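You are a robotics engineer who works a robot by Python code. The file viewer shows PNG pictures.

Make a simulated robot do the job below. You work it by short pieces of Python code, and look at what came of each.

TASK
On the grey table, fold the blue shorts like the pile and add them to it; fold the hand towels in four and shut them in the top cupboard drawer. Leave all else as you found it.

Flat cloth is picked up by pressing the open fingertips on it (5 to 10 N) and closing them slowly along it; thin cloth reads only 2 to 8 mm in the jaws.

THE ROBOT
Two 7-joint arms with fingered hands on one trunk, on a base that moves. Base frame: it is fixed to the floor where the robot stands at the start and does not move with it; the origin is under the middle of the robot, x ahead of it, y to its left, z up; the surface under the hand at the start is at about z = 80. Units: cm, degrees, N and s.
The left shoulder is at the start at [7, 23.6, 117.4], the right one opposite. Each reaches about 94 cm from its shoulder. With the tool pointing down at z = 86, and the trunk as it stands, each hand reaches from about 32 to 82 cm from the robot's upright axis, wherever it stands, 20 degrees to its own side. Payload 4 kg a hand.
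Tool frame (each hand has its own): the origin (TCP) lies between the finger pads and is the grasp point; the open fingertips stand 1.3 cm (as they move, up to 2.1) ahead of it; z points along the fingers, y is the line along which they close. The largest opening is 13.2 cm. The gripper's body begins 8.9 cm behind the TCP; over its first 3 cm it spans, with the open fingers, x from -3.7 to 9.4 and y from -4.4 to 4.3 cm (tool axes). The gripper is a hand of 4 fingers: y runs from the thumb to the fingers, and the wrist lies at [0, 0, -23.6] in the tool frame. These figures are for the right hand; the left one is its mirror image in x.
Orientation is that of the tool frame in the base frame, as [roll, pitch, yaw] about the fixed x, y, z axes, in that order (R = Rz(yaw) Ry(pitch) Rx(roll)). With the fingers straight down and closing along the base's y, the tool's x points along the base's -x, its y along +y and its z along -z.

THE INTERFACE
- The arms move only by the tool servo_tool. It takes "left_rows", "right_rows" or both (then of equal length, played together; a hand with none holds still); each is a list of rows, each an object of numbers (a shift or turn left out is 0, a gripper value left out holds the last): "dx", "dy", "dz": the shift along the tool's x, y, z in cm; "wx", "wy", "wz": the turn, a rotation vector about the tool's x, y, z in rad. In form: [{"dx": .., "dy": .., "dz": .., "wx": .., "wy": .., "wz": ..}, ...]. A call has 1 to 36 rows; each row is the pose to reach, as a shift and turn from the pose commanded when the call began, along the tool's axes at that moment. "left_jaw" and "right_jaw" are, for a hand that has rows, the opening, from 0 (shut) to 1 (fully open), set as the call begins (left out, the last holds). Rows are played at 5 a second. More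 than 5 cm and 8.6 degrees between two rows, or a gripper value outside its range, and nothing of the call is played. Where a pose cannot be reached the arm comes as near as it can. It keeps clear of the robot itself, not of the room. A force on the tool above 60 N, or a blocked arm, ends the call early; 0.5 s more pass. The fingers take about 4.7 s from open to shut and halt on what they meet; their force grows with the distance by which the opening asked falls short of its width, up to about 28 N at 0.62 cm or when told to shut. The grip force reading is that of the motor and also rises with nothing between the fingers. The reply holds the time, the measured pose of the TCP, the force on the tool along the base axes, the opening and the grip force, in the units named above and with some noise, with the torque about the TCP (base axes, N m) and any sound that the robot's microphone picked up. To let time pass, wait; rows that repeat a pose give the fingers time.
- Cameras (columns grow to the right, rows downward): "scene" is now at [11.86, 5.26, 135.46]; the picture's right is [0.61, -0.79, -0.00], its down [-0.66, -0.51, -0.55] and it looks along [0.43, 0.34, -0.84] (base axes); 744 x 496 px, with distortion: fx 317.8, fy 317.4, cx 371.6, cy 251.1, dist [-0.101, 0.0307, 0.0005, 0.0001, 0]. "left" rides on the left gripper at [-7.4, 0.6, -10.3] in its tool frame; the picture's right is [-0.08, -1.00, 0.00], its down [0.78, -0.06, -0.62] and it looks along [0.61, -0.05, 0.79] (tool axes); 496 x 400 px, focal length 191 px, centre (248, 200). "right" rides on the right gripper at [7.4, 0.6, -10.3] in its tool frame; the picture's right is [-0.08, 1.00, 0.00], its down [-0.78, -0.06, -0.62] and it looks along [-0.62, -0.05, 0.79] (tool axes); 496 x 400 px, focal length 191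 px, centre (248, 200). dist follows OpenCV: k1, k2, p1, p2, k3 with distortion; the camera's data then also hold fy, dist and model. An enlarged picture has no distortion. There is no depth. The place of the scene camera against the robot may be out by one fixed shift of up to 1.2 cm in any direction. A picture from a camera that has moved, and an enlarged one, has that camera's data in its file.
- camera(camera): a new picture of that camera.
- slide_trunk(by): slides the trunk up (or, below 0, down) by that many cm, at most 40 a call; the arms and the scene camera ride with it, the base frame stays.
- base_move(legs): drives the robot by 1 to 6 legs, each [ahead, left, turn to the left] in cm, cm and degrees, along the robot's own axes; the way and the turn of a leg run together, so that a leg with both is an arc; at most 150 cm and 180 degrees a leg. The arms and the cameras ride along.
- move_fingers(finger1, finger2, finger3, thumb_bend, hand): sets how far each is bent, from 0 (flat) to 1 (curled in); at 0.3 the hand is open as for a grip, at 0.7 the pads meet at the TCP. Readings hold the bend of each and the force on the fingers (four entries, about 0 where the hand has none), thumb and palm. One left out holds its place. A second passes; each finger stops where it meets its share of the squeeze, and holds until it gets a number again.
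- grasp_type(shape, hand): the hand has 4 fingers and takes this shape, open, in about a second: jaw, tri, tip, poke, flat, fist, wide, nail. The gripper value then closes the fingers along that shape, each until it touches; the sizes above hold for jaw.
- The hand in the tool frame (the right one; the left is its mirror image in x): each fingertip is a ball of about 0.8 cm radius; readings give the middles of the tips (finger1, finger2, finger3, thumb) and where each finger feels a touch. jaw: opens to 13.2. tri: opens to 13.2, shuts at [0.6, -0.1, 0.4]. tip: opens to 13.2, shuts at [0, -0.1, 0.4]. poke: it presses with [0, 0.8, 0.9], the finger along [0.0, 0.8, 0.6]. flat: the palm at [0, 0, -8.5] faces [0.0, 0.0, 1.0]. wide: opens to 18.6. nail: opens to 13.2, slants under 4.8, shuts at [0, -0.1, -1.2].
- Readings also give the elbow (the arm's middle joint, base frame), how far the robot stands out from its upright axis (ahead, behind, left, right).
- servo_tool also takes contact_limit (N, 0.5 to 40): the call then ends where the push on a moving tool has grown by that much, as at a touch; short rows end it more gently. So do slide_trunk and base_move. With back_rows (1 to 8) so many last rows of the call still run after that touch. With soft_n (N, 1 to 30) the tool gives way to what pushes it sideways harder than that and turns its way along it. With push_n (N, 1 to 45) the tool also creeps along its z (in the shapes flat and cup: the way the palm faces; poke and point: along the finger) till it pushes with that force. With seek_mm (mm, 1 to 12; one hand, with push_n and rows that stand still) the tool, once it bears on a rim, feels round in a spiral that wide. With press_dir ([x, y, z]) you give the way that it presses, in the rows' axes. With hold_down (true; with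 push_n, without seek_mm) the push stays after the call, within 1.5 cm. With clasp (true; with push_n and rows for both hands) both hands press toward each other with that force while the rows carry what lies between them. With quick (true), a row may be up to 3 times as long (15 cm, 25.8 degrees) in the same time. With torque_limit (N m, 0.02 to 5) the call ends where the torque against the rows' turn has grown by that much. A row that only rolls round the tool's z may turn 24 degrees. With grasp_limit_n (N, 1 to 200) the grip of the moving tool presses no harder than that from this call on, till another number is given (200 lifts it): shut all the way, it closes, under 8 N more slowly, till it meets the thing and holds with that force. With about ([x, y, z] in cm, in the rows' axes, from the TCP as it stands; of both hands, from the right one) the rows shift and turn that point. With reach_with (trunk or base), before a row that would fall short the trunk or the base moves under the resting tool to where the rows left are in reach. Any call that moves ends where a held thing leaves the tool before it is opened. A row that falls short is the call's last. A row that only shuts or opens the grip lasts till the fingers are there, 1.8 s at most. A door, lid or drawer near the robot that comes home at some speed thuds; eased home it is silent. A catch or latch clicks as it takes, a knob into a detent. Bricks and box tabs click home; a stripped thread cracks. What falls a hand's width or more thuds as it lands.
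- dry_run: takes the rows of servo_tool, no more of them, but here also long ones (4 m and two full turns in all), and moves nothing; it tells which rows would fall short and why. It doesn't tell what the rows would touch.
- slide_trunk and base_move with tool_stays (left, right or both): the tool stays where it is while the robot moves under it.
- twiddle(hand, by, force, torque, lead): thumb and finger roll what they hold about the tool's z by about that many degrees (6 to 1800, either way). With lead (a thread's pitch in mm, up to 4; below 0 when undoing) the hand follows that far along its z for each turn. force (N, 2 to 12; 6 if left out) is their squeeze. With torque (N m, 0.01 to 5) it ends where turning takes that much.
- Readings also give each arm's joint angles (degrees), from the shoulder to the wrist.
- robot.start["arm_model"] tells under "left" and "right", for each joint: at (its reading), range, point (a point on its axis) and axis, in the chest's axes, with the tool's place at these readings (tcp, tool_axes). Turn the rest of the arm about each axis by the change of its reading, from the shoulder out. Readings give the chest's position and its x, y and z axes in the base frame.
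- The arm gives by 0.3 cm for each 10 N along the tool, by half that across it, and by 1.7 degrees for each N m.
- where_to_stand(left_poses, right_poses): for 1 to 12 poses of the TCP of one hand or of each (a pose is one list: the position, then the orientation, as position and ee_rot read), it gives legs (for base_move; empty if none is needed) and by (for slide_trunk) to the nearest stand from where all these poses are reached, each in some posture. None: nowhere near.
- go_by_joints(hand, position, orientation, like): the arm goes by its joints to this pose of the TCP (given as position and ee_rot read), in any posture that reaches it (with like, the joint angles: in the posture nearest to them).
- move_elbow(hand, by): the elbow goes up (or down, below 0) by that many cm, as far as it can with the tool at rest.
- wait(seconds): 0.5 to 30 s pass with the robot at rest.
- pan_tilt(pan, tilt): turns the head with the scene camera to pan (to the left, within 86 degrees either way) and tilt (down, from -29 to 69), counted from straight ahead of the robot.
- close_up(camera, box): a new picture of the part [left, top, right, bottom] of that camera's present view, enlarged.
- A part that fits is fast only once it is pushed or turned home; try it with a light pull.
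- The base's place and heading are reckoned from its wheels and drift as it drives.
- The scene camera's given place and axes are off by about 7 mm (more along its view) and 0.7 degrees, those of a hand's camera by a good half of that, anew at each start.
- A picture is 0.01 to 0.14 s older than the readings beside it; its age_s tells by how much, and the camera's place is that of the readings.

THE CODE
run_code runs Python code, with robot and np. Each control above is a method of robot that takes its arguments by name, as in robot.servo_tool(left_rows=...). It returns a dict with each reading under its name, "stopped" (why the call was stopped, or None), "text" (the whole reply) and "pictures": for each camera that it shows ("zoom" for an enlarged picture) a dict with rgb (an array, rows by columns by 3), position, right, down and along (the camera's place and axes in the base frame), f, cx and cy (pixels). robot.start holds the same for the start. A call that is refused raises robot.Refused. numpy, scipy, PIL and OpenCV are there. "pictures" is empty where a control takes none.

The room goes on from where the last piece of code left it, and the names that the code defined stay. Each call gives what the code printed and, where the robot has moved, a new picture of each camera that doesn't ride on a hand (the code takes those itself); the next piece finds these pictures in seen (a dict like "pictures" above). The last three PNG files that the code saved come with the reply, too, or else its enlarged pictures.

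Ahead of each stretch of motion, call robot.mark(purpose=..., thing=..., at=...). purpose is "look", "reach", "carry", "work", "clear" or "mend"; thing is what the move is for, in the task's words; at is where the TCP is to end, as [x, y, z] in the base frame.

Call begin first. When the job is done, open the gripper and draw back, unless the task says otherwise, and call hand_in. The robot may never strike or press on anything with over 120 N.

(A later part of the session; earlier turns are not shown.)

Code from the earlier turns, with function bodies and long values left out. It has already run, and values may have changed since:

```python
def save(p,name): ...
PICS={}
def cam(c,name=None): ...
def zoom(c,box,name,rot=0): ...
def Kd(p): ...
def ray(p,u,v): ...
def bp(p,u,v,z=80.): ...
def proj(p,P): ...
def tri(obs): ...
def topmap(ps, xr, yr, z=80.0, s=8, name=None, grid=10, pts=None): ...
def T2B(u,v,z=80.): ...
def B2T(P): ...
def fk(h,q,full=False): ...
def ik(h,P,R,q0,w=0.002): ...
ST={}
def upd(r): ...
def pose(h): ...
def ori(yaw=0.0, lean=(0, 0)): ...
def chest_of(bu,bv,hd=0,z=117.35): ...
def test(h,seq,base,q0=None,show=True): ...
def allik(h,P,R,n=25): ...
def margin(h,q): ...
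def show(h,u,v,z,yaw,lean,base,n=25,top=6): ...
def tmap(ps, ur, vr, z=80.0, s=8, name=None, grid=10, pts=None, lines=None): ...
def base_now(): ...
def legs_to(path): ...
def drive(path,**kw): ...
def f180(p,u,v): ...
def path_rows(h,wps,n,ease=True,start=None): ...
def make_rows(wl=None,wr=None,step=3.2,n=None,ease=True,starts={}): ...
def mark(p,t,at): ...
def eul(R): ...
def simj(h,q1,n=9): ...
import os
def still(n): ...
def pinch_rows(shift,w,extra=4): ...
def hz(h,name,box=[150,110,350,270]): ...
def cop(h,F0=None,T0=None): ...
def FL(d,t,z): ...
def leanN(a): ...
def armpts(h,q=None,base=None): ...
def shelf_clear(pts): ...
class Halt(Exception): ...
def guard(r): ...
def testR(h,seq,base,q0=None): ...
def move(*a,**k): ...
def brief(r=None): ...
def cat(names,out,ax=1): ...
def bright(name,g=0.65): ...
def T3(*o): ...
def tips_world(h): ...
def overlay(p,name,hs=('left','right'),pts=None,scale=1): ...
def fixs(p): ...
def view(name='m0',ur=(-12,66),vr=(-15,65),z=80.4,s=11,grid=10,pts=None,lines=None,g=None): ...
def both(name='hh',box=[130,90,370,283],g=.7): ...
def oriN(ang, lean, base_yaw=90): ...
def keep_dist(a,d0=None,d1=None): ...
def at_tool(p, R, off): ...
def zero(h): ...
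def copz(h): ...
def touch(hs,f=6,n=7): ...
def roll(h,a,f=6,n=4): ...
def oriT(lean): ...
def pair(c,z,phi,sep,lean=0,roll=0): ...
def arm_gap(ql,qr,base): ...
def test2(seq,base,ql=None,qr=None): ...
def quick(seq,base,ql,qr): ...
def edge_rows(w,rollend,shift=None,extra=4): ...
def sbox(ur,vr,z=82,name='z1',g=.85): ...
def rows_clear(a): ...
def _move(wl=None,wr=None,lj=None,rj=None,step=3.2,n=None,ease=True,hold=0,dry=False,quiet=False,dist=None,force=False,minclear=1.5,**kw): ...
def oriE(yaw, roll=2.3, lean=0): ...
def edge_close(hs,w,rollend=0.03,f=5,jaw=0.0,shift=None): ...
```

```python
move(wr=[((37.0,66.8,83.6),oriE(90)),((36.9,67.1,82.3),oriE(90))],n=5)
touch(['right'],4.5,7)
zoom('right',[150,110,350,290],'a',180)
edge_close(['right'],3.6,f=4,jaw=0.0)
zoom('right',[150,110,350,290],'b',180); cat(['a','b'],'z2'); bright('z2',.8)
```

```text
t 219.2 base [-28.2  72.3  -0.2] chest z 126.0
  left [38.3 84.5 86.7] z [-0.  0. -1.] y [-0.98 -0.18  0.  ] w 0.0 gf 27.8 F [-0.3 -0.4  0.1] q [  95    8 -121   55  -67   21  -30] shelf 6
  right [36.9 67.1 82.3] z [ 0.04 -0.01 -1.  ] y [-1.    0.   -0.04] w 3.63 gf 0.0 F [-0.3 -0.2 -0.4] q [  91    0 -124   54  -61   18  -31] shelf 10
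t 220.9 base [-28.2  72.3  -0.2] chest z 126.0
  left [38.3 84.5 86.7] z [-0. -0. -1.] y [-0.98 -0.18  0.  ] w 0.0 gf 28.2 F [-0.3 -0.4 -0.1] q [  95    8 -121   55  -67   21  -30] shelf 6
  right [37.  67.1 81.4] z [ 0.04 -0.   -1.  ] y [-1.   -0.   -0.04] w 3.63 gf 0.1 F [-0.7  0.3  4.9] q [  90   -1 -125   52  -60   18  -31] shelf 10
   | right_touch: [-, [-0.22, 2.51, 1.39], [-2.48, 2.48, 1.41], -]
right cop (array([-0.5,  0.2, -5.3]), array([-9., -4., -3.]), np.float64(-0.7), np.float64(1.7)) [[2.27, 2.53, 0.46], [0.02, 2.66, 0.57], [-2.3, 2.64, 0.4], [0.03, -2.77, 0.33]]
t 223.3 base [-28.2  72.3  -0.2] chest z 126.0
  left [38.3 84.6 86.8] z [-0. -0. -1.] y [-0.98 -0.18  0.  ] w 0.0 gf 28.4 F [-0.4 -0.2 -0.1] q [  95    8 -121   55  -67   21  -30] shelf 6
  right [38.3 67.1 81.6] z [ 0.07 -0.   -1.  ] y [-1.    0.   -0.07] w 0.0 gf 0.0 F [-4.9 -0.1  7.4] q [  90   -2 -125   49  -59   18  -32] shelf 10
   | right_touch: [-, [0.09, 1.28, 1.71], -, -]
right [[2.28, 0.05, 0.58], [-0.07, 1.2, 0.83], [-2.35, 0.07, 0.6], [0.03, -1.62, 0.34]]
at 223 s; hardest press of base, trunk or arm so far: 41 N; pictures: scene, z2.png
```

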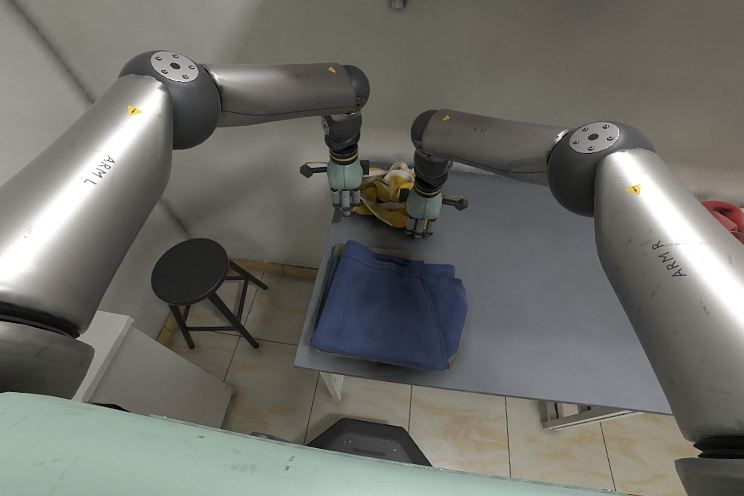

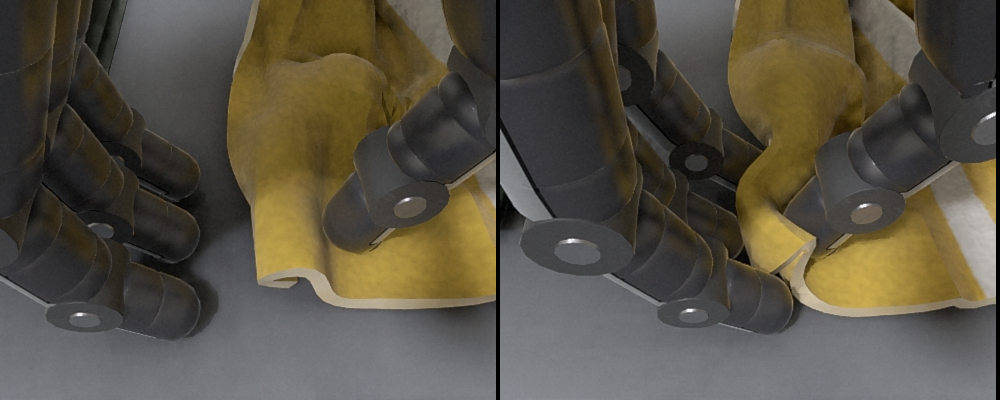

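```python
mark('carry','yellow hand towel',(6,14,129))
move(wl=[((38.3,84.5,88),None),((38.5,84,91.5),oriE(90,0,10))],wr=[((38.4,66.5,85),None),((38.5,63,91.5),oriE(90,0,10))],step=2.2)
print(ST['left_fingertips'],ST['right_fingertips'])
cam('scene','a1')
guard(drive([(-28,26,0),(-50,26,0)]))
both('h2',box=[60,20,440,330])
```

```text
t 225.3 base [-28.2  72.3  -0.2] chest z 126.0
  left [38.5 83.8 91.5] z [ 0.18 -0.   -0.98] y [-0.98  0.01 -0.18] w 0.0 gf 27.7 F [-1.  -4.4  0.4] q [ 102   16 -118   75  -63    8  -30] shelf 3
  right [38.6 63.2 91.3] z [ 0.17  0.   -0.98] y [-0.98 -0.01 -0.17] w 0.0 gf 28.3 F [ 0.1  4.1 -0.7] q [ 102   11 -119   72  -62   10  -28] shelf 3
[[-2.36, -1.24, -0.15], [-0.01, 1.95, 0.59], [2.27, -1.12, -0.15], [-0.01, 0.4, 0.02]] [[2.3, -1.01, 0.03], [0.02, 1.04, 0.76], [-2.3, -0.94, 0.08], [-0.02, -0.86, 0.19]]
t 230.2 base [-49.1  25.8  -1.3] chest z 126.0
  left [17.6 36.7 91.6] z [ 0.18 -0.01 -0.98] y [-0.98  0.02 -0.18] w 0.0 gf 27.9 F [-0.8 -4.5  0. ] q [ 102   16 -118   74  -63    8  -30] shelf 17
  right [17.4 15.9 91.4] z [ 0.17 -0.   -0.98] y [-0.98  0.01 -0.17] w 0.0 gf 27.2 F [-0.2  4.2 -1.1] q [ 102   11 -119   72  -62   10  -28] shelf 18
at 231 s; hardest press of base, trunk or arm so far: 41 N; pictures: scene, a1.png, h2.png
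```

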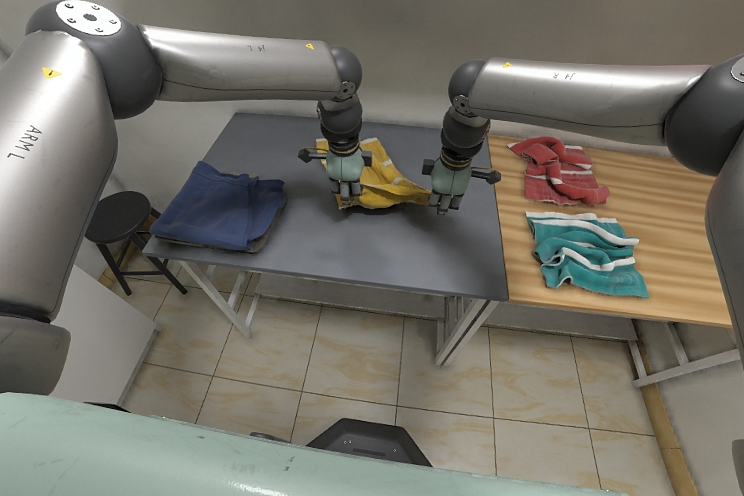

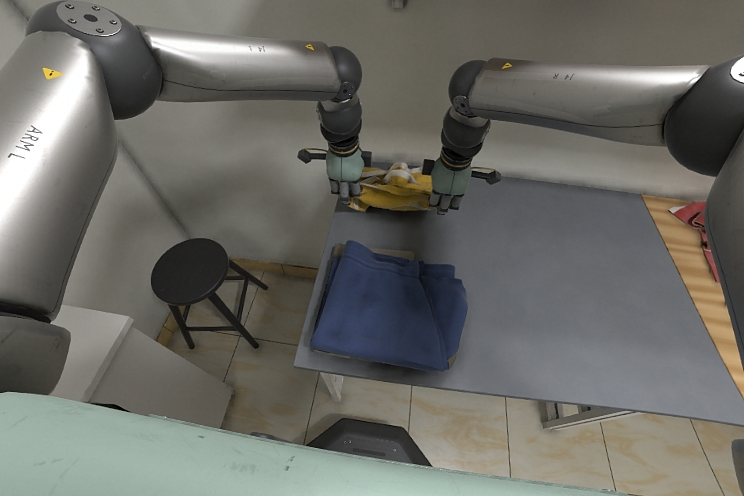

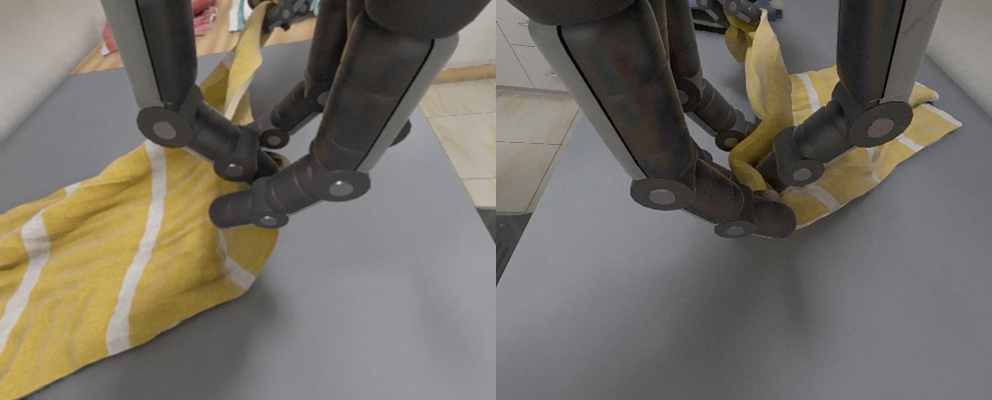

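```python
zoom('scene',[300,125,480,225],'z1'); bright('z1',.85)
zoom('left',[170,130,420,330],'a',180);zoom('right',[120,140,330,320],'b',180); cat(['a','b'],'z2'); bright('z2',.8)
pl=cam('left');pr=cam('right')
tmap([pl],(10,66),(5,65),z=80.5,s=10,name='a',grid=5);tmap([pr],(10,66),(5,65),z=80.5,s=10,name='b',grid=5); cat(['a','b'],'m1'); bright('m1',.8)
```

```text
at 231 s; hardest press of base, trunk or arm so far: 41 N; pictures: z1.png, z2.png, m1.png
```

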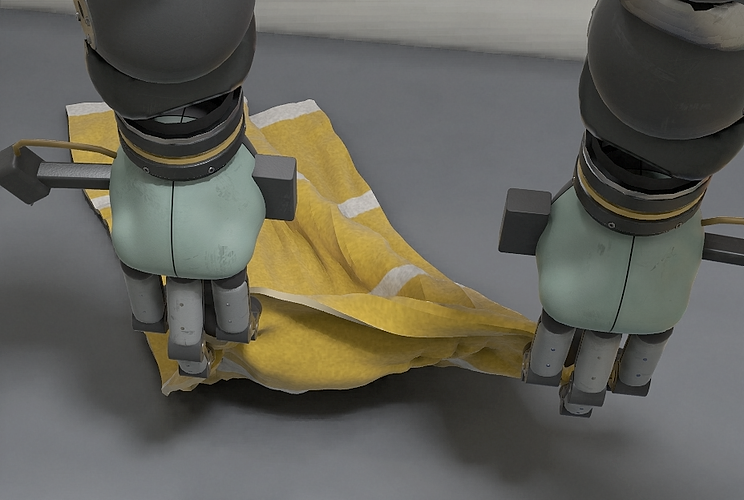

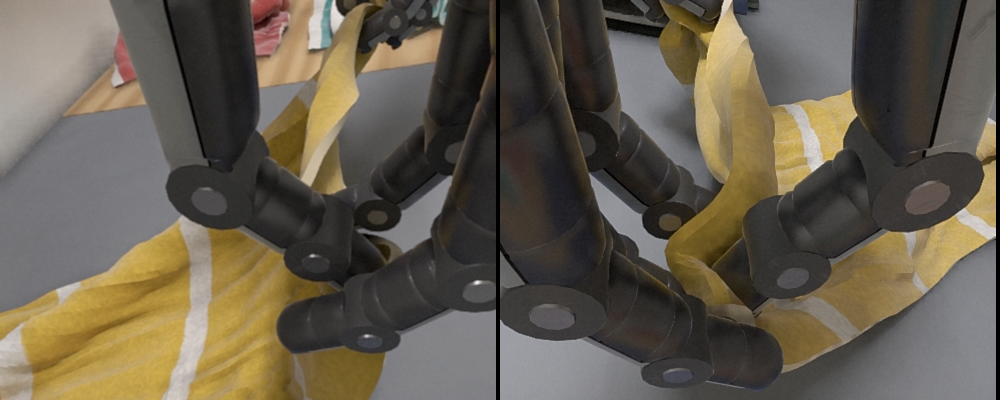

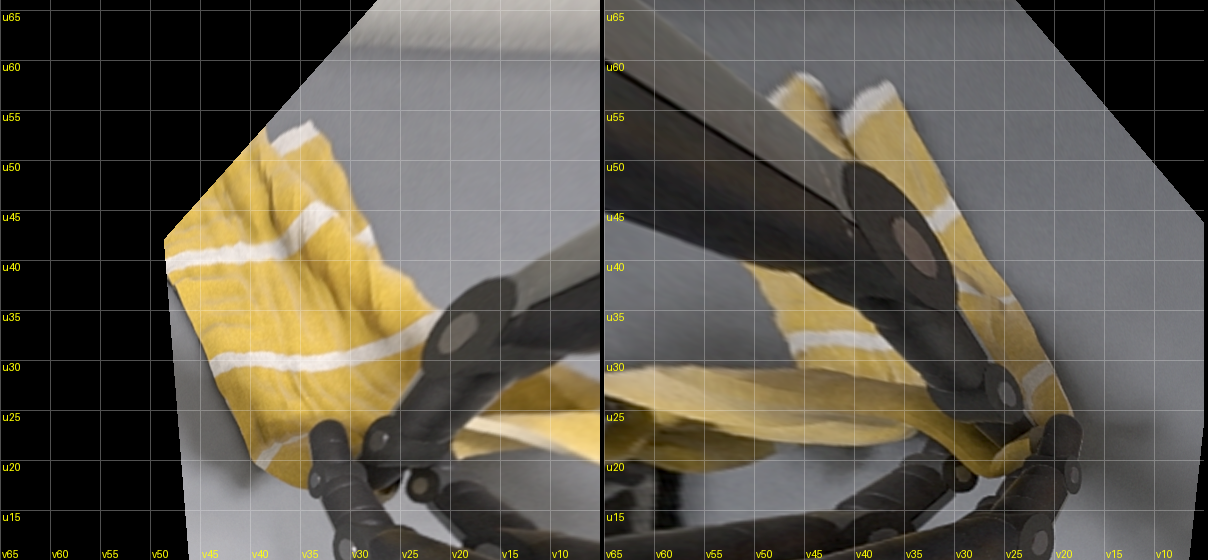

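```python
mark('mend','yellow hand towel',(12,41,81.6))
move(wl=[((13.5,37,86),oriE(90,0,20)),((9.5,37.5,83),oriE(90,0,25))],wr=[((13.5,17.5,87),oriE(90,0,15)),((10,18,84.5),oriE(90,0,15))],step=2.4)
move(wl=[((9,37.6,83.3),None),((6.5,38.5,85),oriE(90,0,18)),((8,42,88),oriE(90))],lj=0.3,step=1.6)
zoom('left',[120,60,380,300],'yl',180)
tmap([PICS['yl']],(0,28),(24,54),z=80.8,s=20,name='m1',grid=2.5); cat(['yl','m1'],'m2'); bright('m2',.8)
view('m1',ur=(-5,60),vr=(0,62),s=11,g=.85)
```

```text
t 232.7 base [-49.1  25.8  -1.3] chest z 126.1
  left [ 9.5 37.5 83. ] z [ 0.42  0.   -0.91] y [-0.91  0.   -0.42] w 0.0 gf 27.4 F [-0.7 -0.3  0.3] q [  95   25 -123  103  -52  -27  -15] shelf 32
  right [ 9.9 18.  84.5] z [ 0.26 -0.   -0.97] y [-0.97  0.   -0.26] w 0.0 gf 28.2 F [ 0.5  0.8 -0.4] q [  96   15 -119   91  -58   -9  -16] shelf 28
t 235.4 base [-49.1  25.8  -1.3] chest z 126.1
  left [ 8. 42. 88.] z [ 0.03 -0.   -1.  ] y [-1.    0.   -0.03] w 3.99 gf 0.2 F [-0.5 -0.7 -0.1] q [ 100   28 -119   92  -65    6  -26] shelf 23
  right [10.  18.  84.4] z [ 0.26 -0.   -0.97] y [-0.97  0.   -0.26] w 0.0 gf 27.6 F [ 0.3  0.3 -0.6] q [  96   15 -119   91  -58   -9  -16] shelf 28
at 235 s; hardest press of base, trunk or arm so far: 41 N; pictures: scene, m2.png, m1.png
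```

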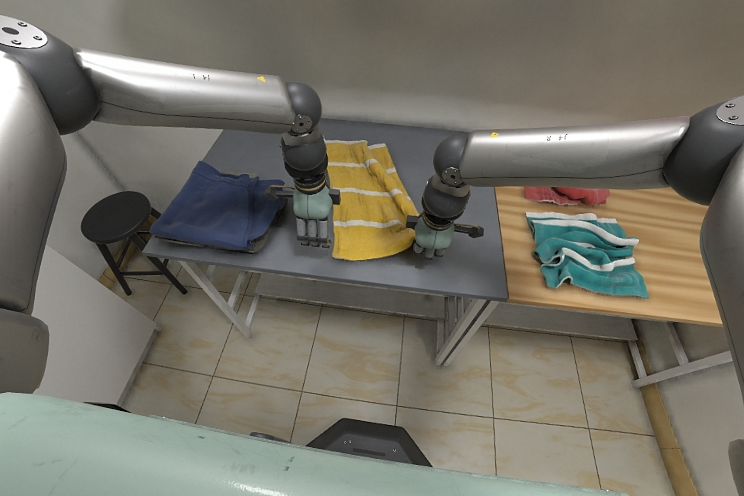

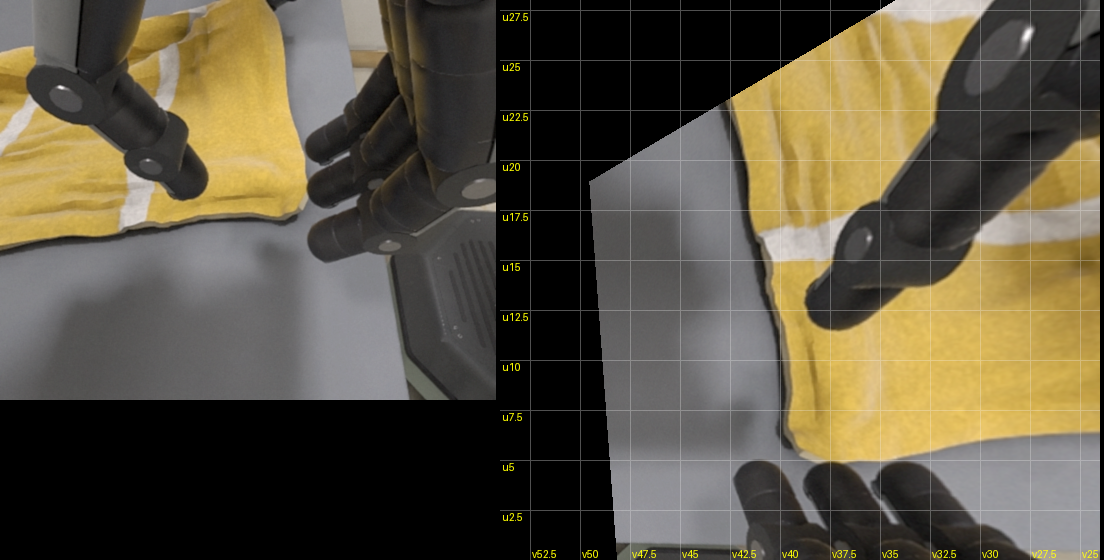

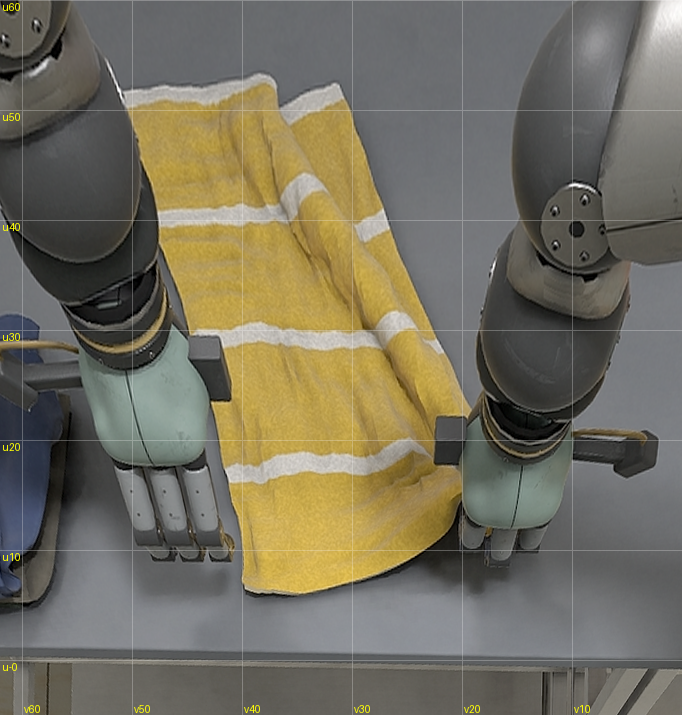

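```python
move(wl=[((6.4,38,84.5),oriE(90,1.2)),((6.1,37.1,82.2),oriE(90,1.2))],lj=0.27,step=2)
touch(['left'],4.5,7)
zoom('left',[150,110,350,290],'a',180)
edge_close(['left'],3.6,rollend=0.01,f=4.5,jaw=0.01)
zoom('left',[150,110,350,290],'b',180); cat(['a','b'],'z2'); bright('z2',.8)
```

```text
t 237.1 base [-49.1  25.8  -1.3] chest z 126.0
  left [ 6.1 37.1 82.2] z [ 0.02 -0.   -1.  ] y [-1.   -0.01 -0.02] w 3.63 gf 0.1 F [-0.5  0.2 -0.2] q [  94   21 -120   89  -61    3  -20] shelf 27
  right [10.  18.  84.5] z [ 0.26 -0.   -0.97] y [-0.97  0.   -0.26] w 0.0 gf 28.0 F [ 0.2  0.2 -0.5] q [  96   15 -119   91  -58   -9  -16] shelf 28
t 238.6 base [-49.1  25.8  -1.3] chest z 126.0
  left [ 6.2 37.1 81.6] z [ 0.03 -0.   -1.  ] y [-1.   -0.01 -0.03] w 3.63 gf 0.1 F [-1.1  0.6  4.9] q [  93   21 -120   89  -61    2  -21] shelf 27
  right [10.  18.  84.5] z [ 0.26 -0.   -0.97] y [-0.97  0.   -0.26] w 0.0 gf 28.2 F [ 0.3  0.2 -0.4] q [  96   15 -119   91  -58   -9  -16] shelf 28
   | left_touch: [-, [0.07, 2.54, 1.48], -, -]
left cop (array([-0.4,  0.5, -5.1]), array([12., -8., -2.]), np.float64(-1.4), np.float64(-2.5)) [[-2.33, 2.59, 0.47], [0.05, 2.61, 0.56], [2.28, 2.54, 0.54], [-0.03, -2.69, 0.34]]
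t 241.1 base [-49.1  25.8  -1.3] chest z 126.0
  left [ 7.6 37.1 81.7] z [ 0.03 -0.   -1.  ] y [-1.   -0.   -0.03] w 0.03 gf 28.2 F [-1.3  0.3  4.8] q [  93   20 -120   86  -60    3  -23] shelf 26
  right [10.  18.  84.5] z [ 0.26 -0.   -0.97] y [-0.97  0.   -0.26] w 0.0 gf 28.3 F [ 0.3  0.3 -0.4] q [  96   15 -119   91  -58   -9  -16] shelf 28
   | left_touch: [-, [0.04, 0.49, 1.56], -, -]
left [[-2.33, -0.18, 0.21], [0.0, 0.61, 0.69], [2.29, -0.06, 0.31], [-0.04, -1.22, 0.14]]
at 241 s; hardest press of base, trunk or arm so far: 41 N; pictures: scene, z2.png
```

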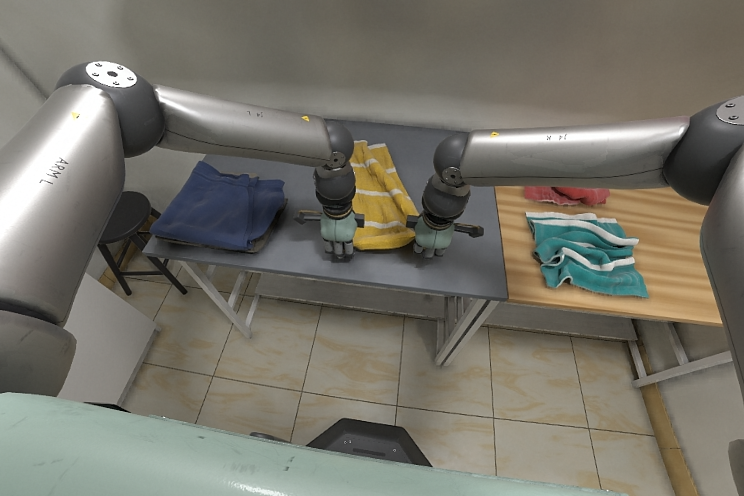

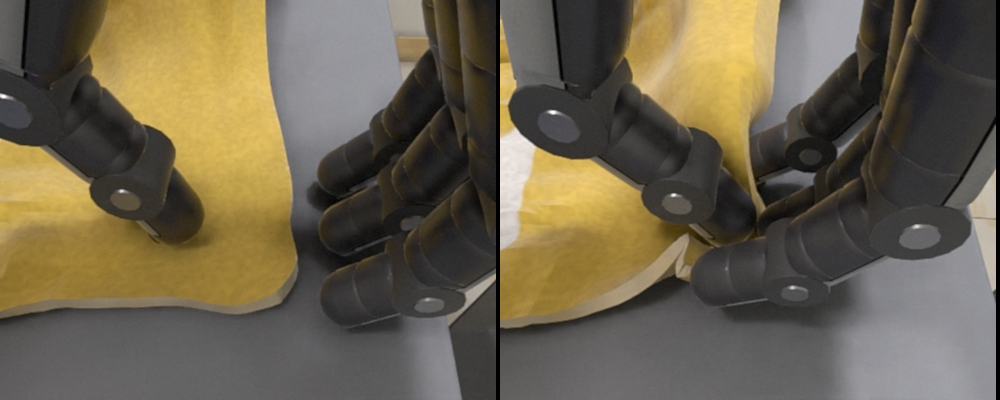

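```python
mark('work','yellow hand towel',(8,16,130))
vc=27
Q=[pair((9,27.3),90,90,19.6,15),pair((10,vc),108,90,20,35),pair((9,vc),130,90,20,65)]
test2(Q,base_now()+(126.1,),ST['left_joint angles'],ST['right_joint angles'])
move(wl=[q[0] for q in Q],wr=[q[1] for q in Q],step=3,dry=True);
```

```text
(np.float64(-49.12892337345716), np.float64(25.843484443181687), np.float64(-1.3000000000000007), 126.1)
  left [ 9.  37.1 90. ] [ 102.   26. -118.  101.  -62.   -8.  -15.] err 0.0 0.0 elbow [ -9.  61. 132.] shelf 26
  right [ 9.  17.5 90. ] [ 101.   17. -117.   95.  -62.   -6.  -14.] err 0.0 0.0 elbow [ -9.  -6. 131.] shelf 26
   gap 20
  left [ 10.  37. 108.] [ 120.   31. -111.  118.  -72.  -15.   -3.] err 0.0 0.0 elbow [-13.  64. 141.] shelf 27
  right [ 10.  17. 108.] [ 119.   23. -110.  114.  -71.  -13.   -2.] err 0.0 0.0 elbow [-13. -10. 141.] shelf 27
   gap 20
  left [  9.  37. 130.] [ 142.   32. -105.  129.  -81.  -22.    8.] err 0.0 0.0 elbow [-21.  64. 150.] shelf 18
  right [  9.  17. 130.] [ 140.   24. -103.  125.  -81.  -22.    9.] err 0.0 0.0 elbow [-21. -10. 151.] shelf 18
   gap 19
dry 19 shelf 18.2 ['every row is in reach']
at 241 s; hardest press of base, trunk or arm so far: 41 N; pictures: scene
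```

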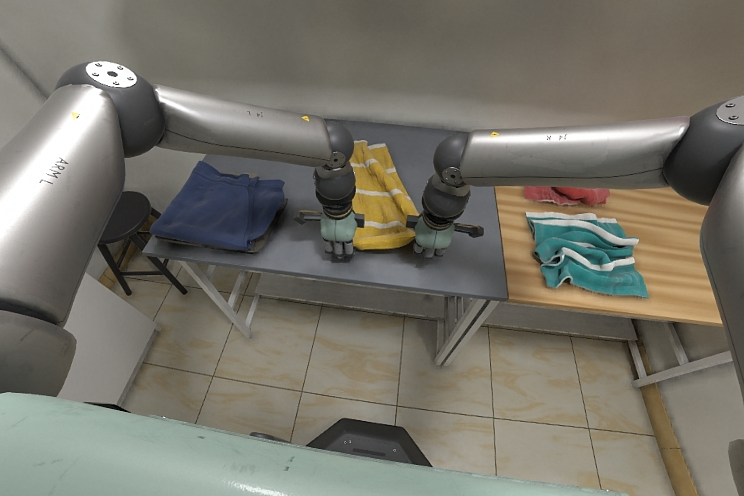

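```python
move(wl=[q[0] for q in Q],wr=[q[1] for q in Q],step=3)
zoom('scene',[290,20,520,290],'z1'); bright('z1',.85)
both('h2',box=[100,0,400,300])
```

```text
t 246.3 base [-49.1  25.8  -1.3] chest z 126.0
  left [  8.9  36.9 129.8] z [ 0.9   0.   -0.43] y [-0.43 -0.   -0.9 ] w 0.0 gf 2.7 F [-0.7  0.7  1.1] q [ 149   29 -112  130  -74  -20   10] shelf 19
  right [  8.8  16.9 130.1] z [ 0.91 -0.   -0.42] y [-0.42  0.   -0.91] w 0.0 gf 28.2 F [-0.2  0.3 -0.9] q [ 149   22 -112  127  -73  -19   12] shelf 19
at 249 s; hardest press of base, trunk or arm so far: 41 N; pictures: scene, z1.png, h2.png
```

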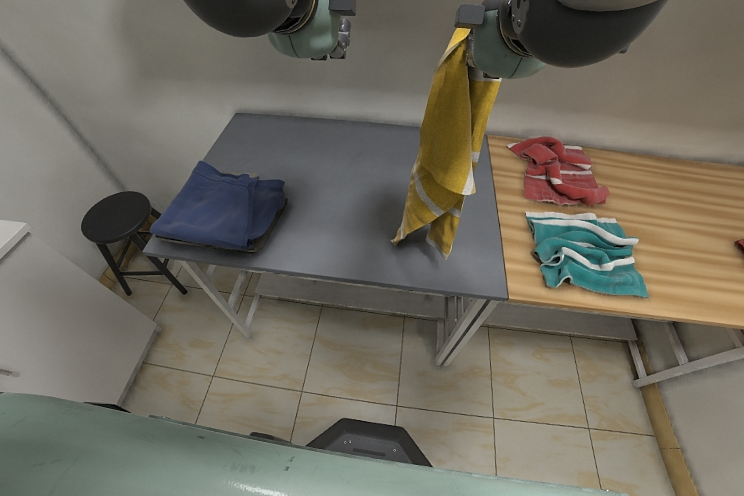

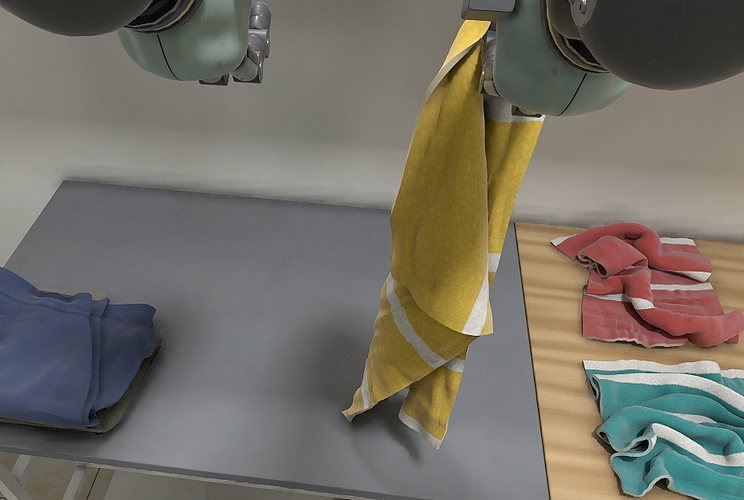

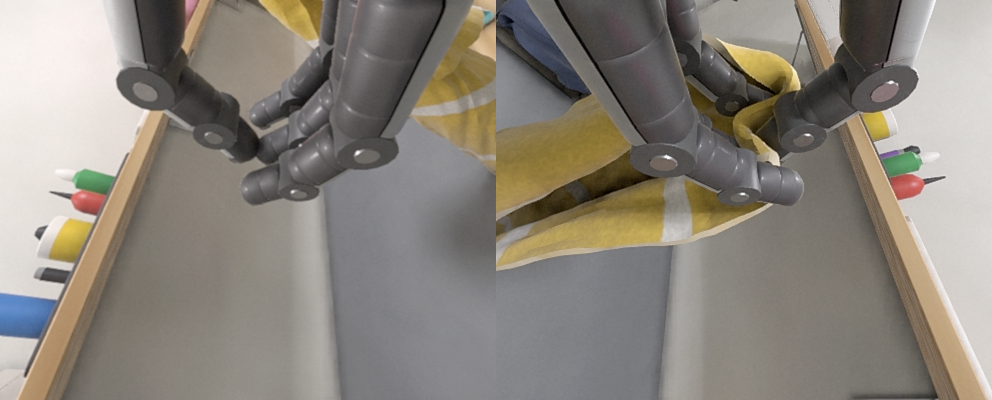

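```python
hA=fixs(PICS['z1']); PICS['hA']=hA
A=pose('right')[0]
for nm,(u_,v_) in dict(B=(392,275),tip=(492,333),C=(345,415),D=(438,448)).items():
    o,d=ray(hA,u_,v_); print(nm,[(B2T(o+d*t).round(1),round(np.linalg.norm(o+d*t-A),1)) for t in (54,58,62,66,75,80)])
def R_side(a): return ori(90,(0,-a))
testR('left',[((8,36,112),R_side(55)),((8,24,104),R_side(55))],base_now()+(126,))
move(wl=[((6,40,122),ori(90,(30,-30))),((7,34,110),R_side(55))],dry=True);
```

```text
B [(array([  6.7,  22.6, 110.5]), np.float64(20.5)), (array([  9.8,  22.4, 108. ]), np.float64(22.8)), (array([ 12.9,  22.2, 105.5]), np.float64(25.5)), (array([ 16. ,  21.9, 103. ]), np.float64(28.5)), (array([23. , 21.4, 97.3]), np.float64(36.0)), (array([26.9, 21.1, 94.2]), np.float64(40.4))]
tip [(array([  2.8,  13.1, 108.1]), np.float64(23.1)), (array([  5.6,  12.1, 105.4]), np.float64(25.3)), (array([  8.4,  11.2, 102.8]), np.float64(27.9)), (array([ 11.2,  10.2, 100.1]), np.float64(30.8)), (array([17.5,  8.1, 94.1]), np.float64(38.1)), (array([21.1,  7. , 90.7]), np.float64(42.4))]
C [(array([ -2.9,  25.6, 101. ]), np.float64(32.5)), (array([-0.5, 25.6, 97.8]), np.float64(34.7)), (array([ 1.9, 25.6, 94.6]), np.float64(37.2)), (array([ 4.2, 25.6, 91.4]), np.float64(39.9)), (array([ 9.6, 25.6, 84.2]), np.float64(46.7)), (array([12.6, 25.6, 80.2]), np.float64(50.7))]
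D [(array([ -5.2,  16.6, 100.4]), np.float64(32.8)), (array([-3. , 15.9, 97.1]), np.float64(35.0)), (array([-0.8, 15.2, 93.9]), np.float64(37.5)), (array([ 1.4, 14.5, 90.6]), np.float64(40.2)), (array([ 6.4, 13. , 83.3]), np.float64(47.0)), (array([ 9.2, 12.1, 79.2]), np.float64(51.1))]
  left [  8  36 112] [ 111.   55. -112.   99.  -32.   44.  -20.] err 0.0 0.0 elbow [-20.  75. 133.] shelf 20
  left [  8  24 104] [  99.   42. -110.   99.  -23.   29.  -16.] err 0.0 0.0 elbow [-13.  69. 129.] shelf 23
dry 17 shelf 18.6 ['every row is in reach']
at 250 s; hardest press of base, trunk or arm so far: 41 N; pictures: scene
```

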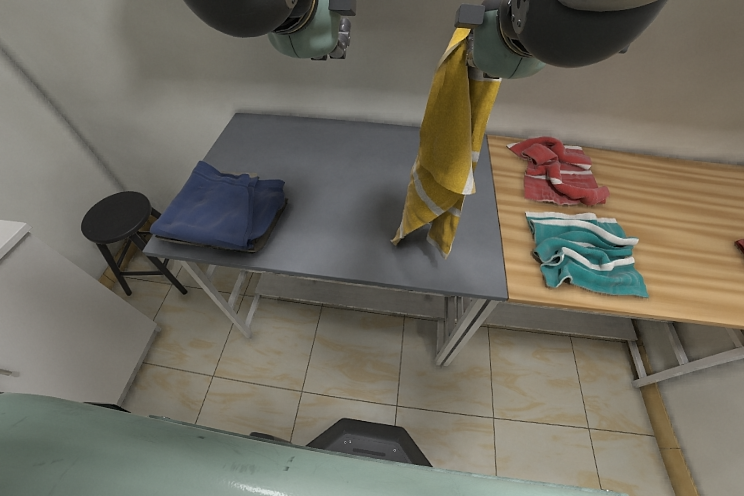

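```python
mark('mend','yellow hand towel',(11,21,107))
move(wl=[((7,40,122),ori(90,(30,-30))),((9,33,111),R_side(55))],lj=0.35)
pl=cam('left','l2')
zoom('scene',[340,80,520,290],'z1'); PICS['hB']=fixs(PICS['z1']); bright('z1',.85)
zoom('left',[120,70,380,330],'z2'); PICS['hL']=PICS['z2']; overlay(PICS['hL'],'z2',('left',),scale=1.6)
```

```text
t 255.0 base [-49.1  25.8  -1.3] chest z 126.0
  left [  9.3  33.1 111. ] z [ 0.   -0.82 -0.58] y [-1.    0.   -0.01] w 4.55 gf 0.0 F [0.7 0.7 0. ] q [ 109   51 -112   98  -29   41  -18] shelf 20
  right [  8.8  16.9 130.1] z [ 0.91 -0.   -0.42] y [-0.42  0.   -0.91] w 0.0 gf 28.0 F [-0.3  0.3 -0.8] q [ 150   22 -112  127  -73  -19   12] shelf 19
at 255 s; hardest press of base, trunk or arm so far: 41 N; pictures: scene, l2.png, z1.png, z2.png
```

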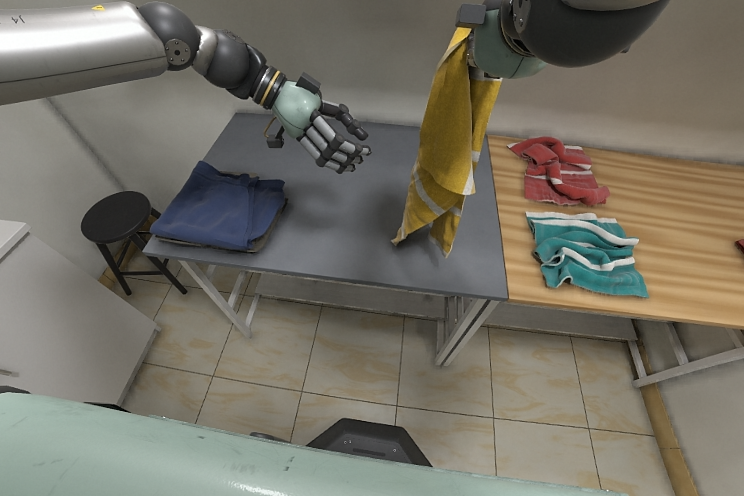

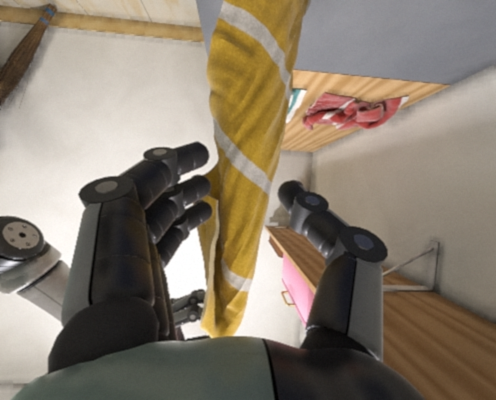

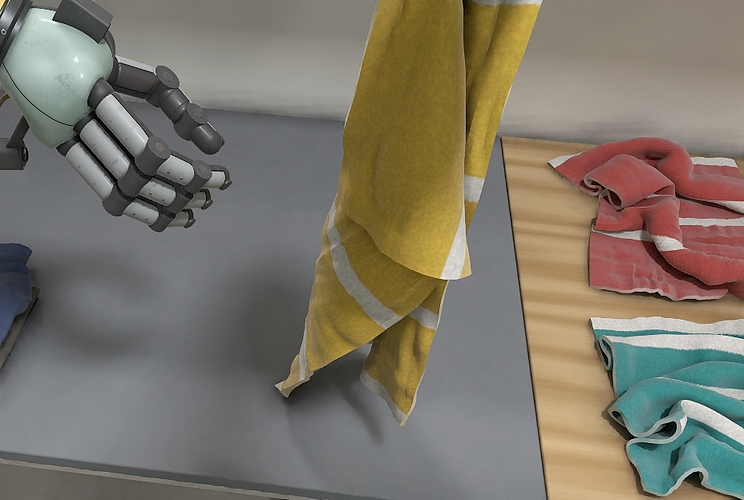

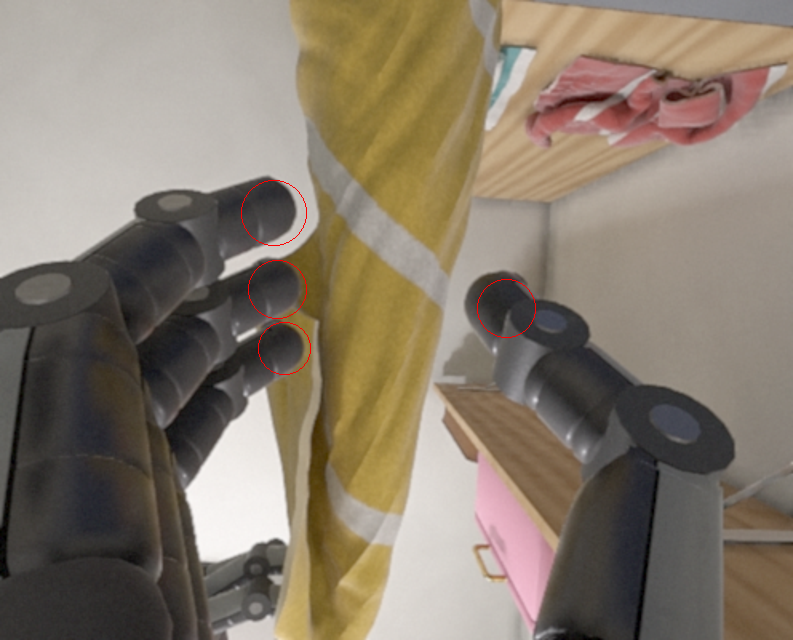

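```python
hB,hL=PICS['hB'],PICS['hL']
print('B',T3((hB,337,199),(hL,318/1.6,320/1.6)))
print('B2',T3((hB,343,207),(hL,318/1.6,320/1.6)))
print('stripe2 near',T3((hB,335,250),(hL,312/1.6,150/1.6)))
zoom('scene',[400,130,450,210],'a'); zoom('left',[190,170,260,270],'b',180); cat(['a','b'],'z3'); bright('z3',.8)
```

```text
B (array([  6.1,  23.1, 111.9]), array([0.2, 0.2]))
B2 (array([  5.9,  22.6, 111.7]), array([0.5, 0.5]))
stripe2 near (array([  6.4,  22.9, 105. ]), array([1.3, 1.3]))
at 255 s; hardest press of base, trunk or arm so far: 41 N; pictures: z3.png
```

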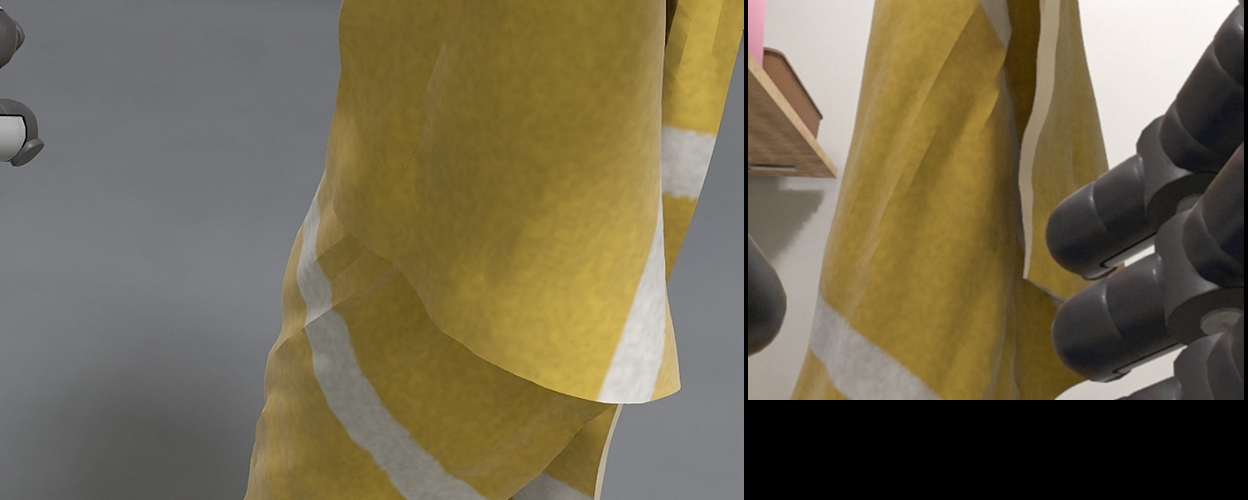

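```python
move(wl=[((5.5,29,114),R_side(65)),((4.8,25.5,114.3),R_side(70))],lj=0.27,step=2)
zoom('left',[170,120,340,290],'hL2'); overlay(PICS['hL2'],'a',('left',),pts=[(6.1,23,111.8)],scale=1.3)
zoom('scene',[350,100,480,220],'hB2'); PICS['hB2']=fixs(PICS['hB2']); overlay(PICS['hB2'],'b',('left',),pts=[(6.1,23,111.8)]); cat(['a','b'],'z3'); os.remove('hL2.png'); os.remove('hB2.png')
```

```text
t 257.4 base [-49.1  25.8  -1.3] chest z 126.0
  left [  4.7  25.5 114.4] z [-0.   -0.94 -0.34] y [-1.  0.  0.] w 3.63 gf 0.0 F [1.4 0.8 0. ] q [ 100   53 -105  109  -13   33   -9] shelf 24
  right [  8.8  16.9 130.1] z [ 0.91 -0.   -0.42] y [-0.42  0.   -0.91] w 0.0 gf 28.2 F [-0.4  0.3 -0.8] q [ 150   22 -112  127  -73  -19   12] shelf 19
at 257 s; hardest press of base, trunk or arm so far: 41 N; pictures: scene, z3.png
```

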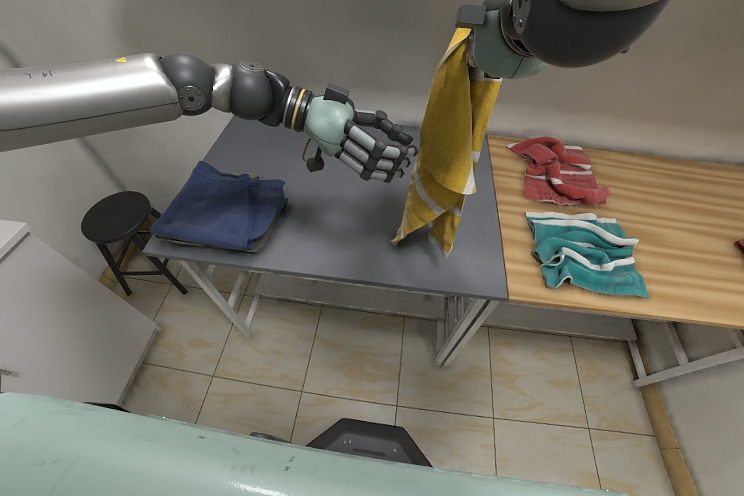

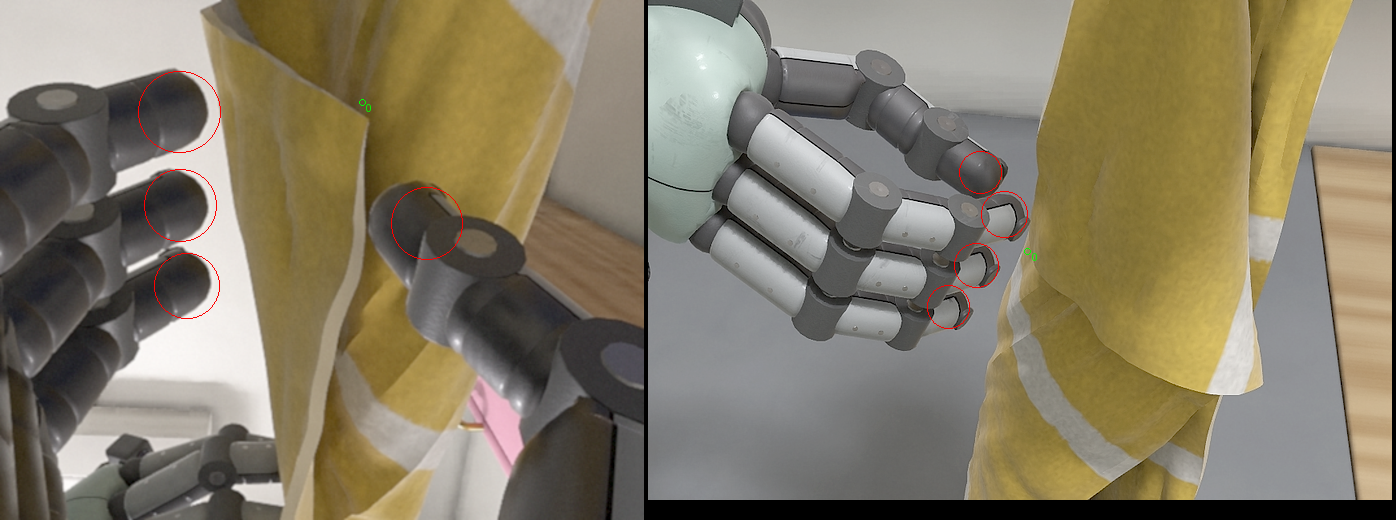

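```python
move(wl=[((4.8,23,113.6),None),((4.1,20.9,113.0),None)],n=6)
zoom('left',[170,120,340,290],'hL2'); overlay(PICS['hL2'],'a',('left',),scale=1.3)
zoom('scene',[350,100,480,220],'hB2'); PICS['hB2']=fixs(PICS['hB2']); overlay(PICS['hB2'],'b',('left',)); cat(['a','b'],'z3'); os.remove('hL2.png'); os.remove('hB2.png')
```

```text
t 259.1 base [-49.1  25.8  -1.3] chest z 126.0
  left [  4.2  20.9 113. ] z [-0.   -0.94 -0.34] y [-1.  0.  0.] w 3.63 gf 0.1 F [1.1 1.3 0.4] q [  98   47 -105  109  -11   27   -8] shelf 25
  right [  8.8  16.9 130.1] z [ 0.91 -0.   -0.42] y [-0.42  0.   -0.91] w 0.0 gf 28.2 F [-0.4  0.3 -0.7] q [ 150   22 -112  127  -73  -19   12] shelf 19
at 260 s; hardest press of base, trunk or arm so far: 41 N; pictures: scene, z3.png
```

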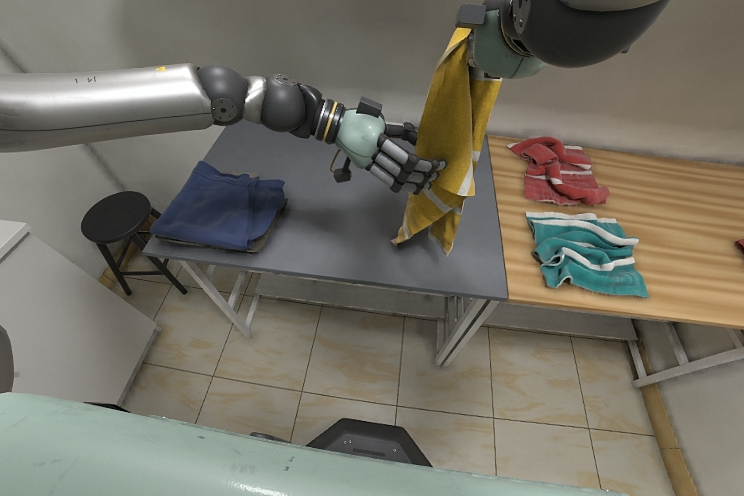

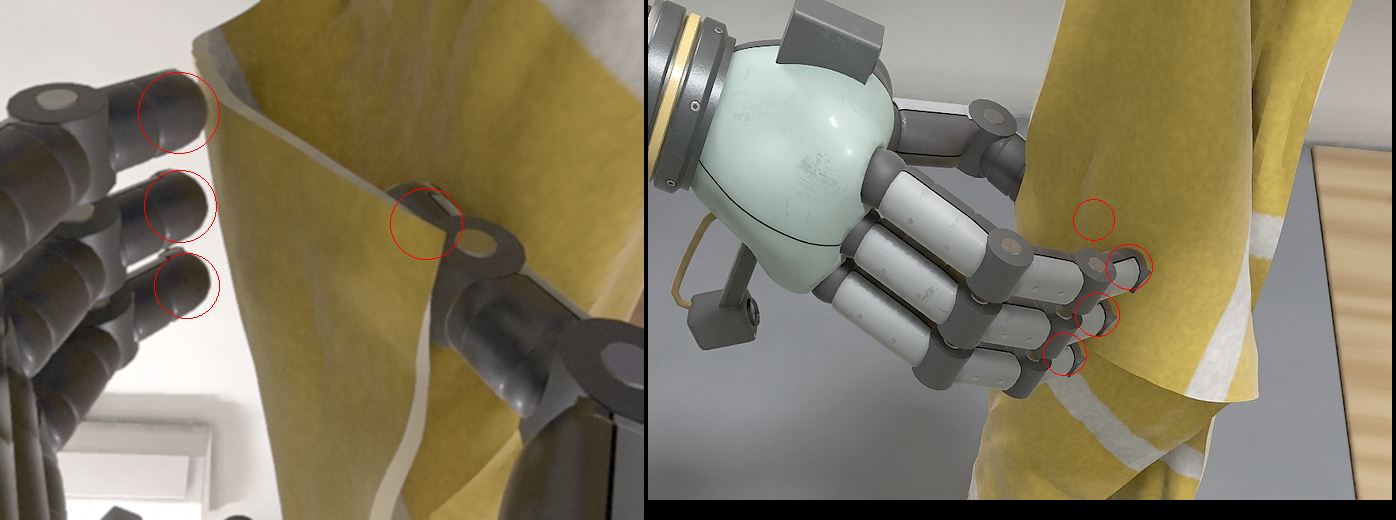

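```python
move(wl=[((4.5,20.8,113.1),None)],n=4,hold=7,lj=0.01)
print(ST['left_fingertips'])
zoom('left',[170,120,340,290],'a',180)
mark('work','yellow hand towel',(8,37,128))
move(wl=[((5,26,114.5),R_side(62)),((6.5,32.5,120),ori(90,(22,-35))),((8,35.5,128),oriE(90,0,58))],wr=[((8.6,16.9,129.6),None),((8.3,16.9,129),None),((8,16.9,128),oriE(90,0,58))],step=2.6)
print(ST['left_fingertips'])
both('h2',box=[100,60,400,300])
zoom('scene',[290,20,520,290],'z1'); bright('z1',.85)
```

```text
t 265.0 base [-49.1  25.8  -1.3] chest z 126.0
  left [  4.5  20.8 113. ] z [-0.   -0.94 -0.34] y [-1.  0.  0.] w 0.0 gf 28.3 F [1.  0.7 0.7] q [  98   47 -105  108  -11   27   -8] shelf 25
  right [  8.8  16.9 130.1] z [ 0.91 -0.   -0.42] y [-0.42  0.   -0.91] w 0.0 gf 27.9 F [-0.2  0.3 -1.3] q [ 150   22 -112  127  -73  -19   12] shelf 19
[[-2.35, -0.89, -0.05], [0.01, 1.46, 0.57], [2.38, -0.99, -0.09], [-0.01, -0.2, 0.35]]
t 271.3 base [-49.1  25.8  -1.3] chest z 126.0
  left [  7.9  35.5 128. ] z [ 0.85 -0.   -0.53] y [-0.53 -0.   -0.85] w 0.0 gf 28.1 F [-0.7  0.7  0.5] q [ 149   27 -111  128  -74  -12    9] shelf 20
  right [  8.   16.9 128. ] z [ 0.85  0.   -0.53] y [-0.53  0.   -0.85] w 0.0 gf 28.1 F [-0.2  0.4 -0.3] q [ 149   23 -111  126  -71  -12   10] shelf 20
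[[-2.35, -0.89, -0.05], [0.04, 1.71, 0.69], [2.3, -1.11, -0.15], [0.02, 0.09, 0.18]]
at 274 s; hardest press of base, trunk or arm so far: 41 N; pictures: scene, a.png, h2.png, z1.png
```

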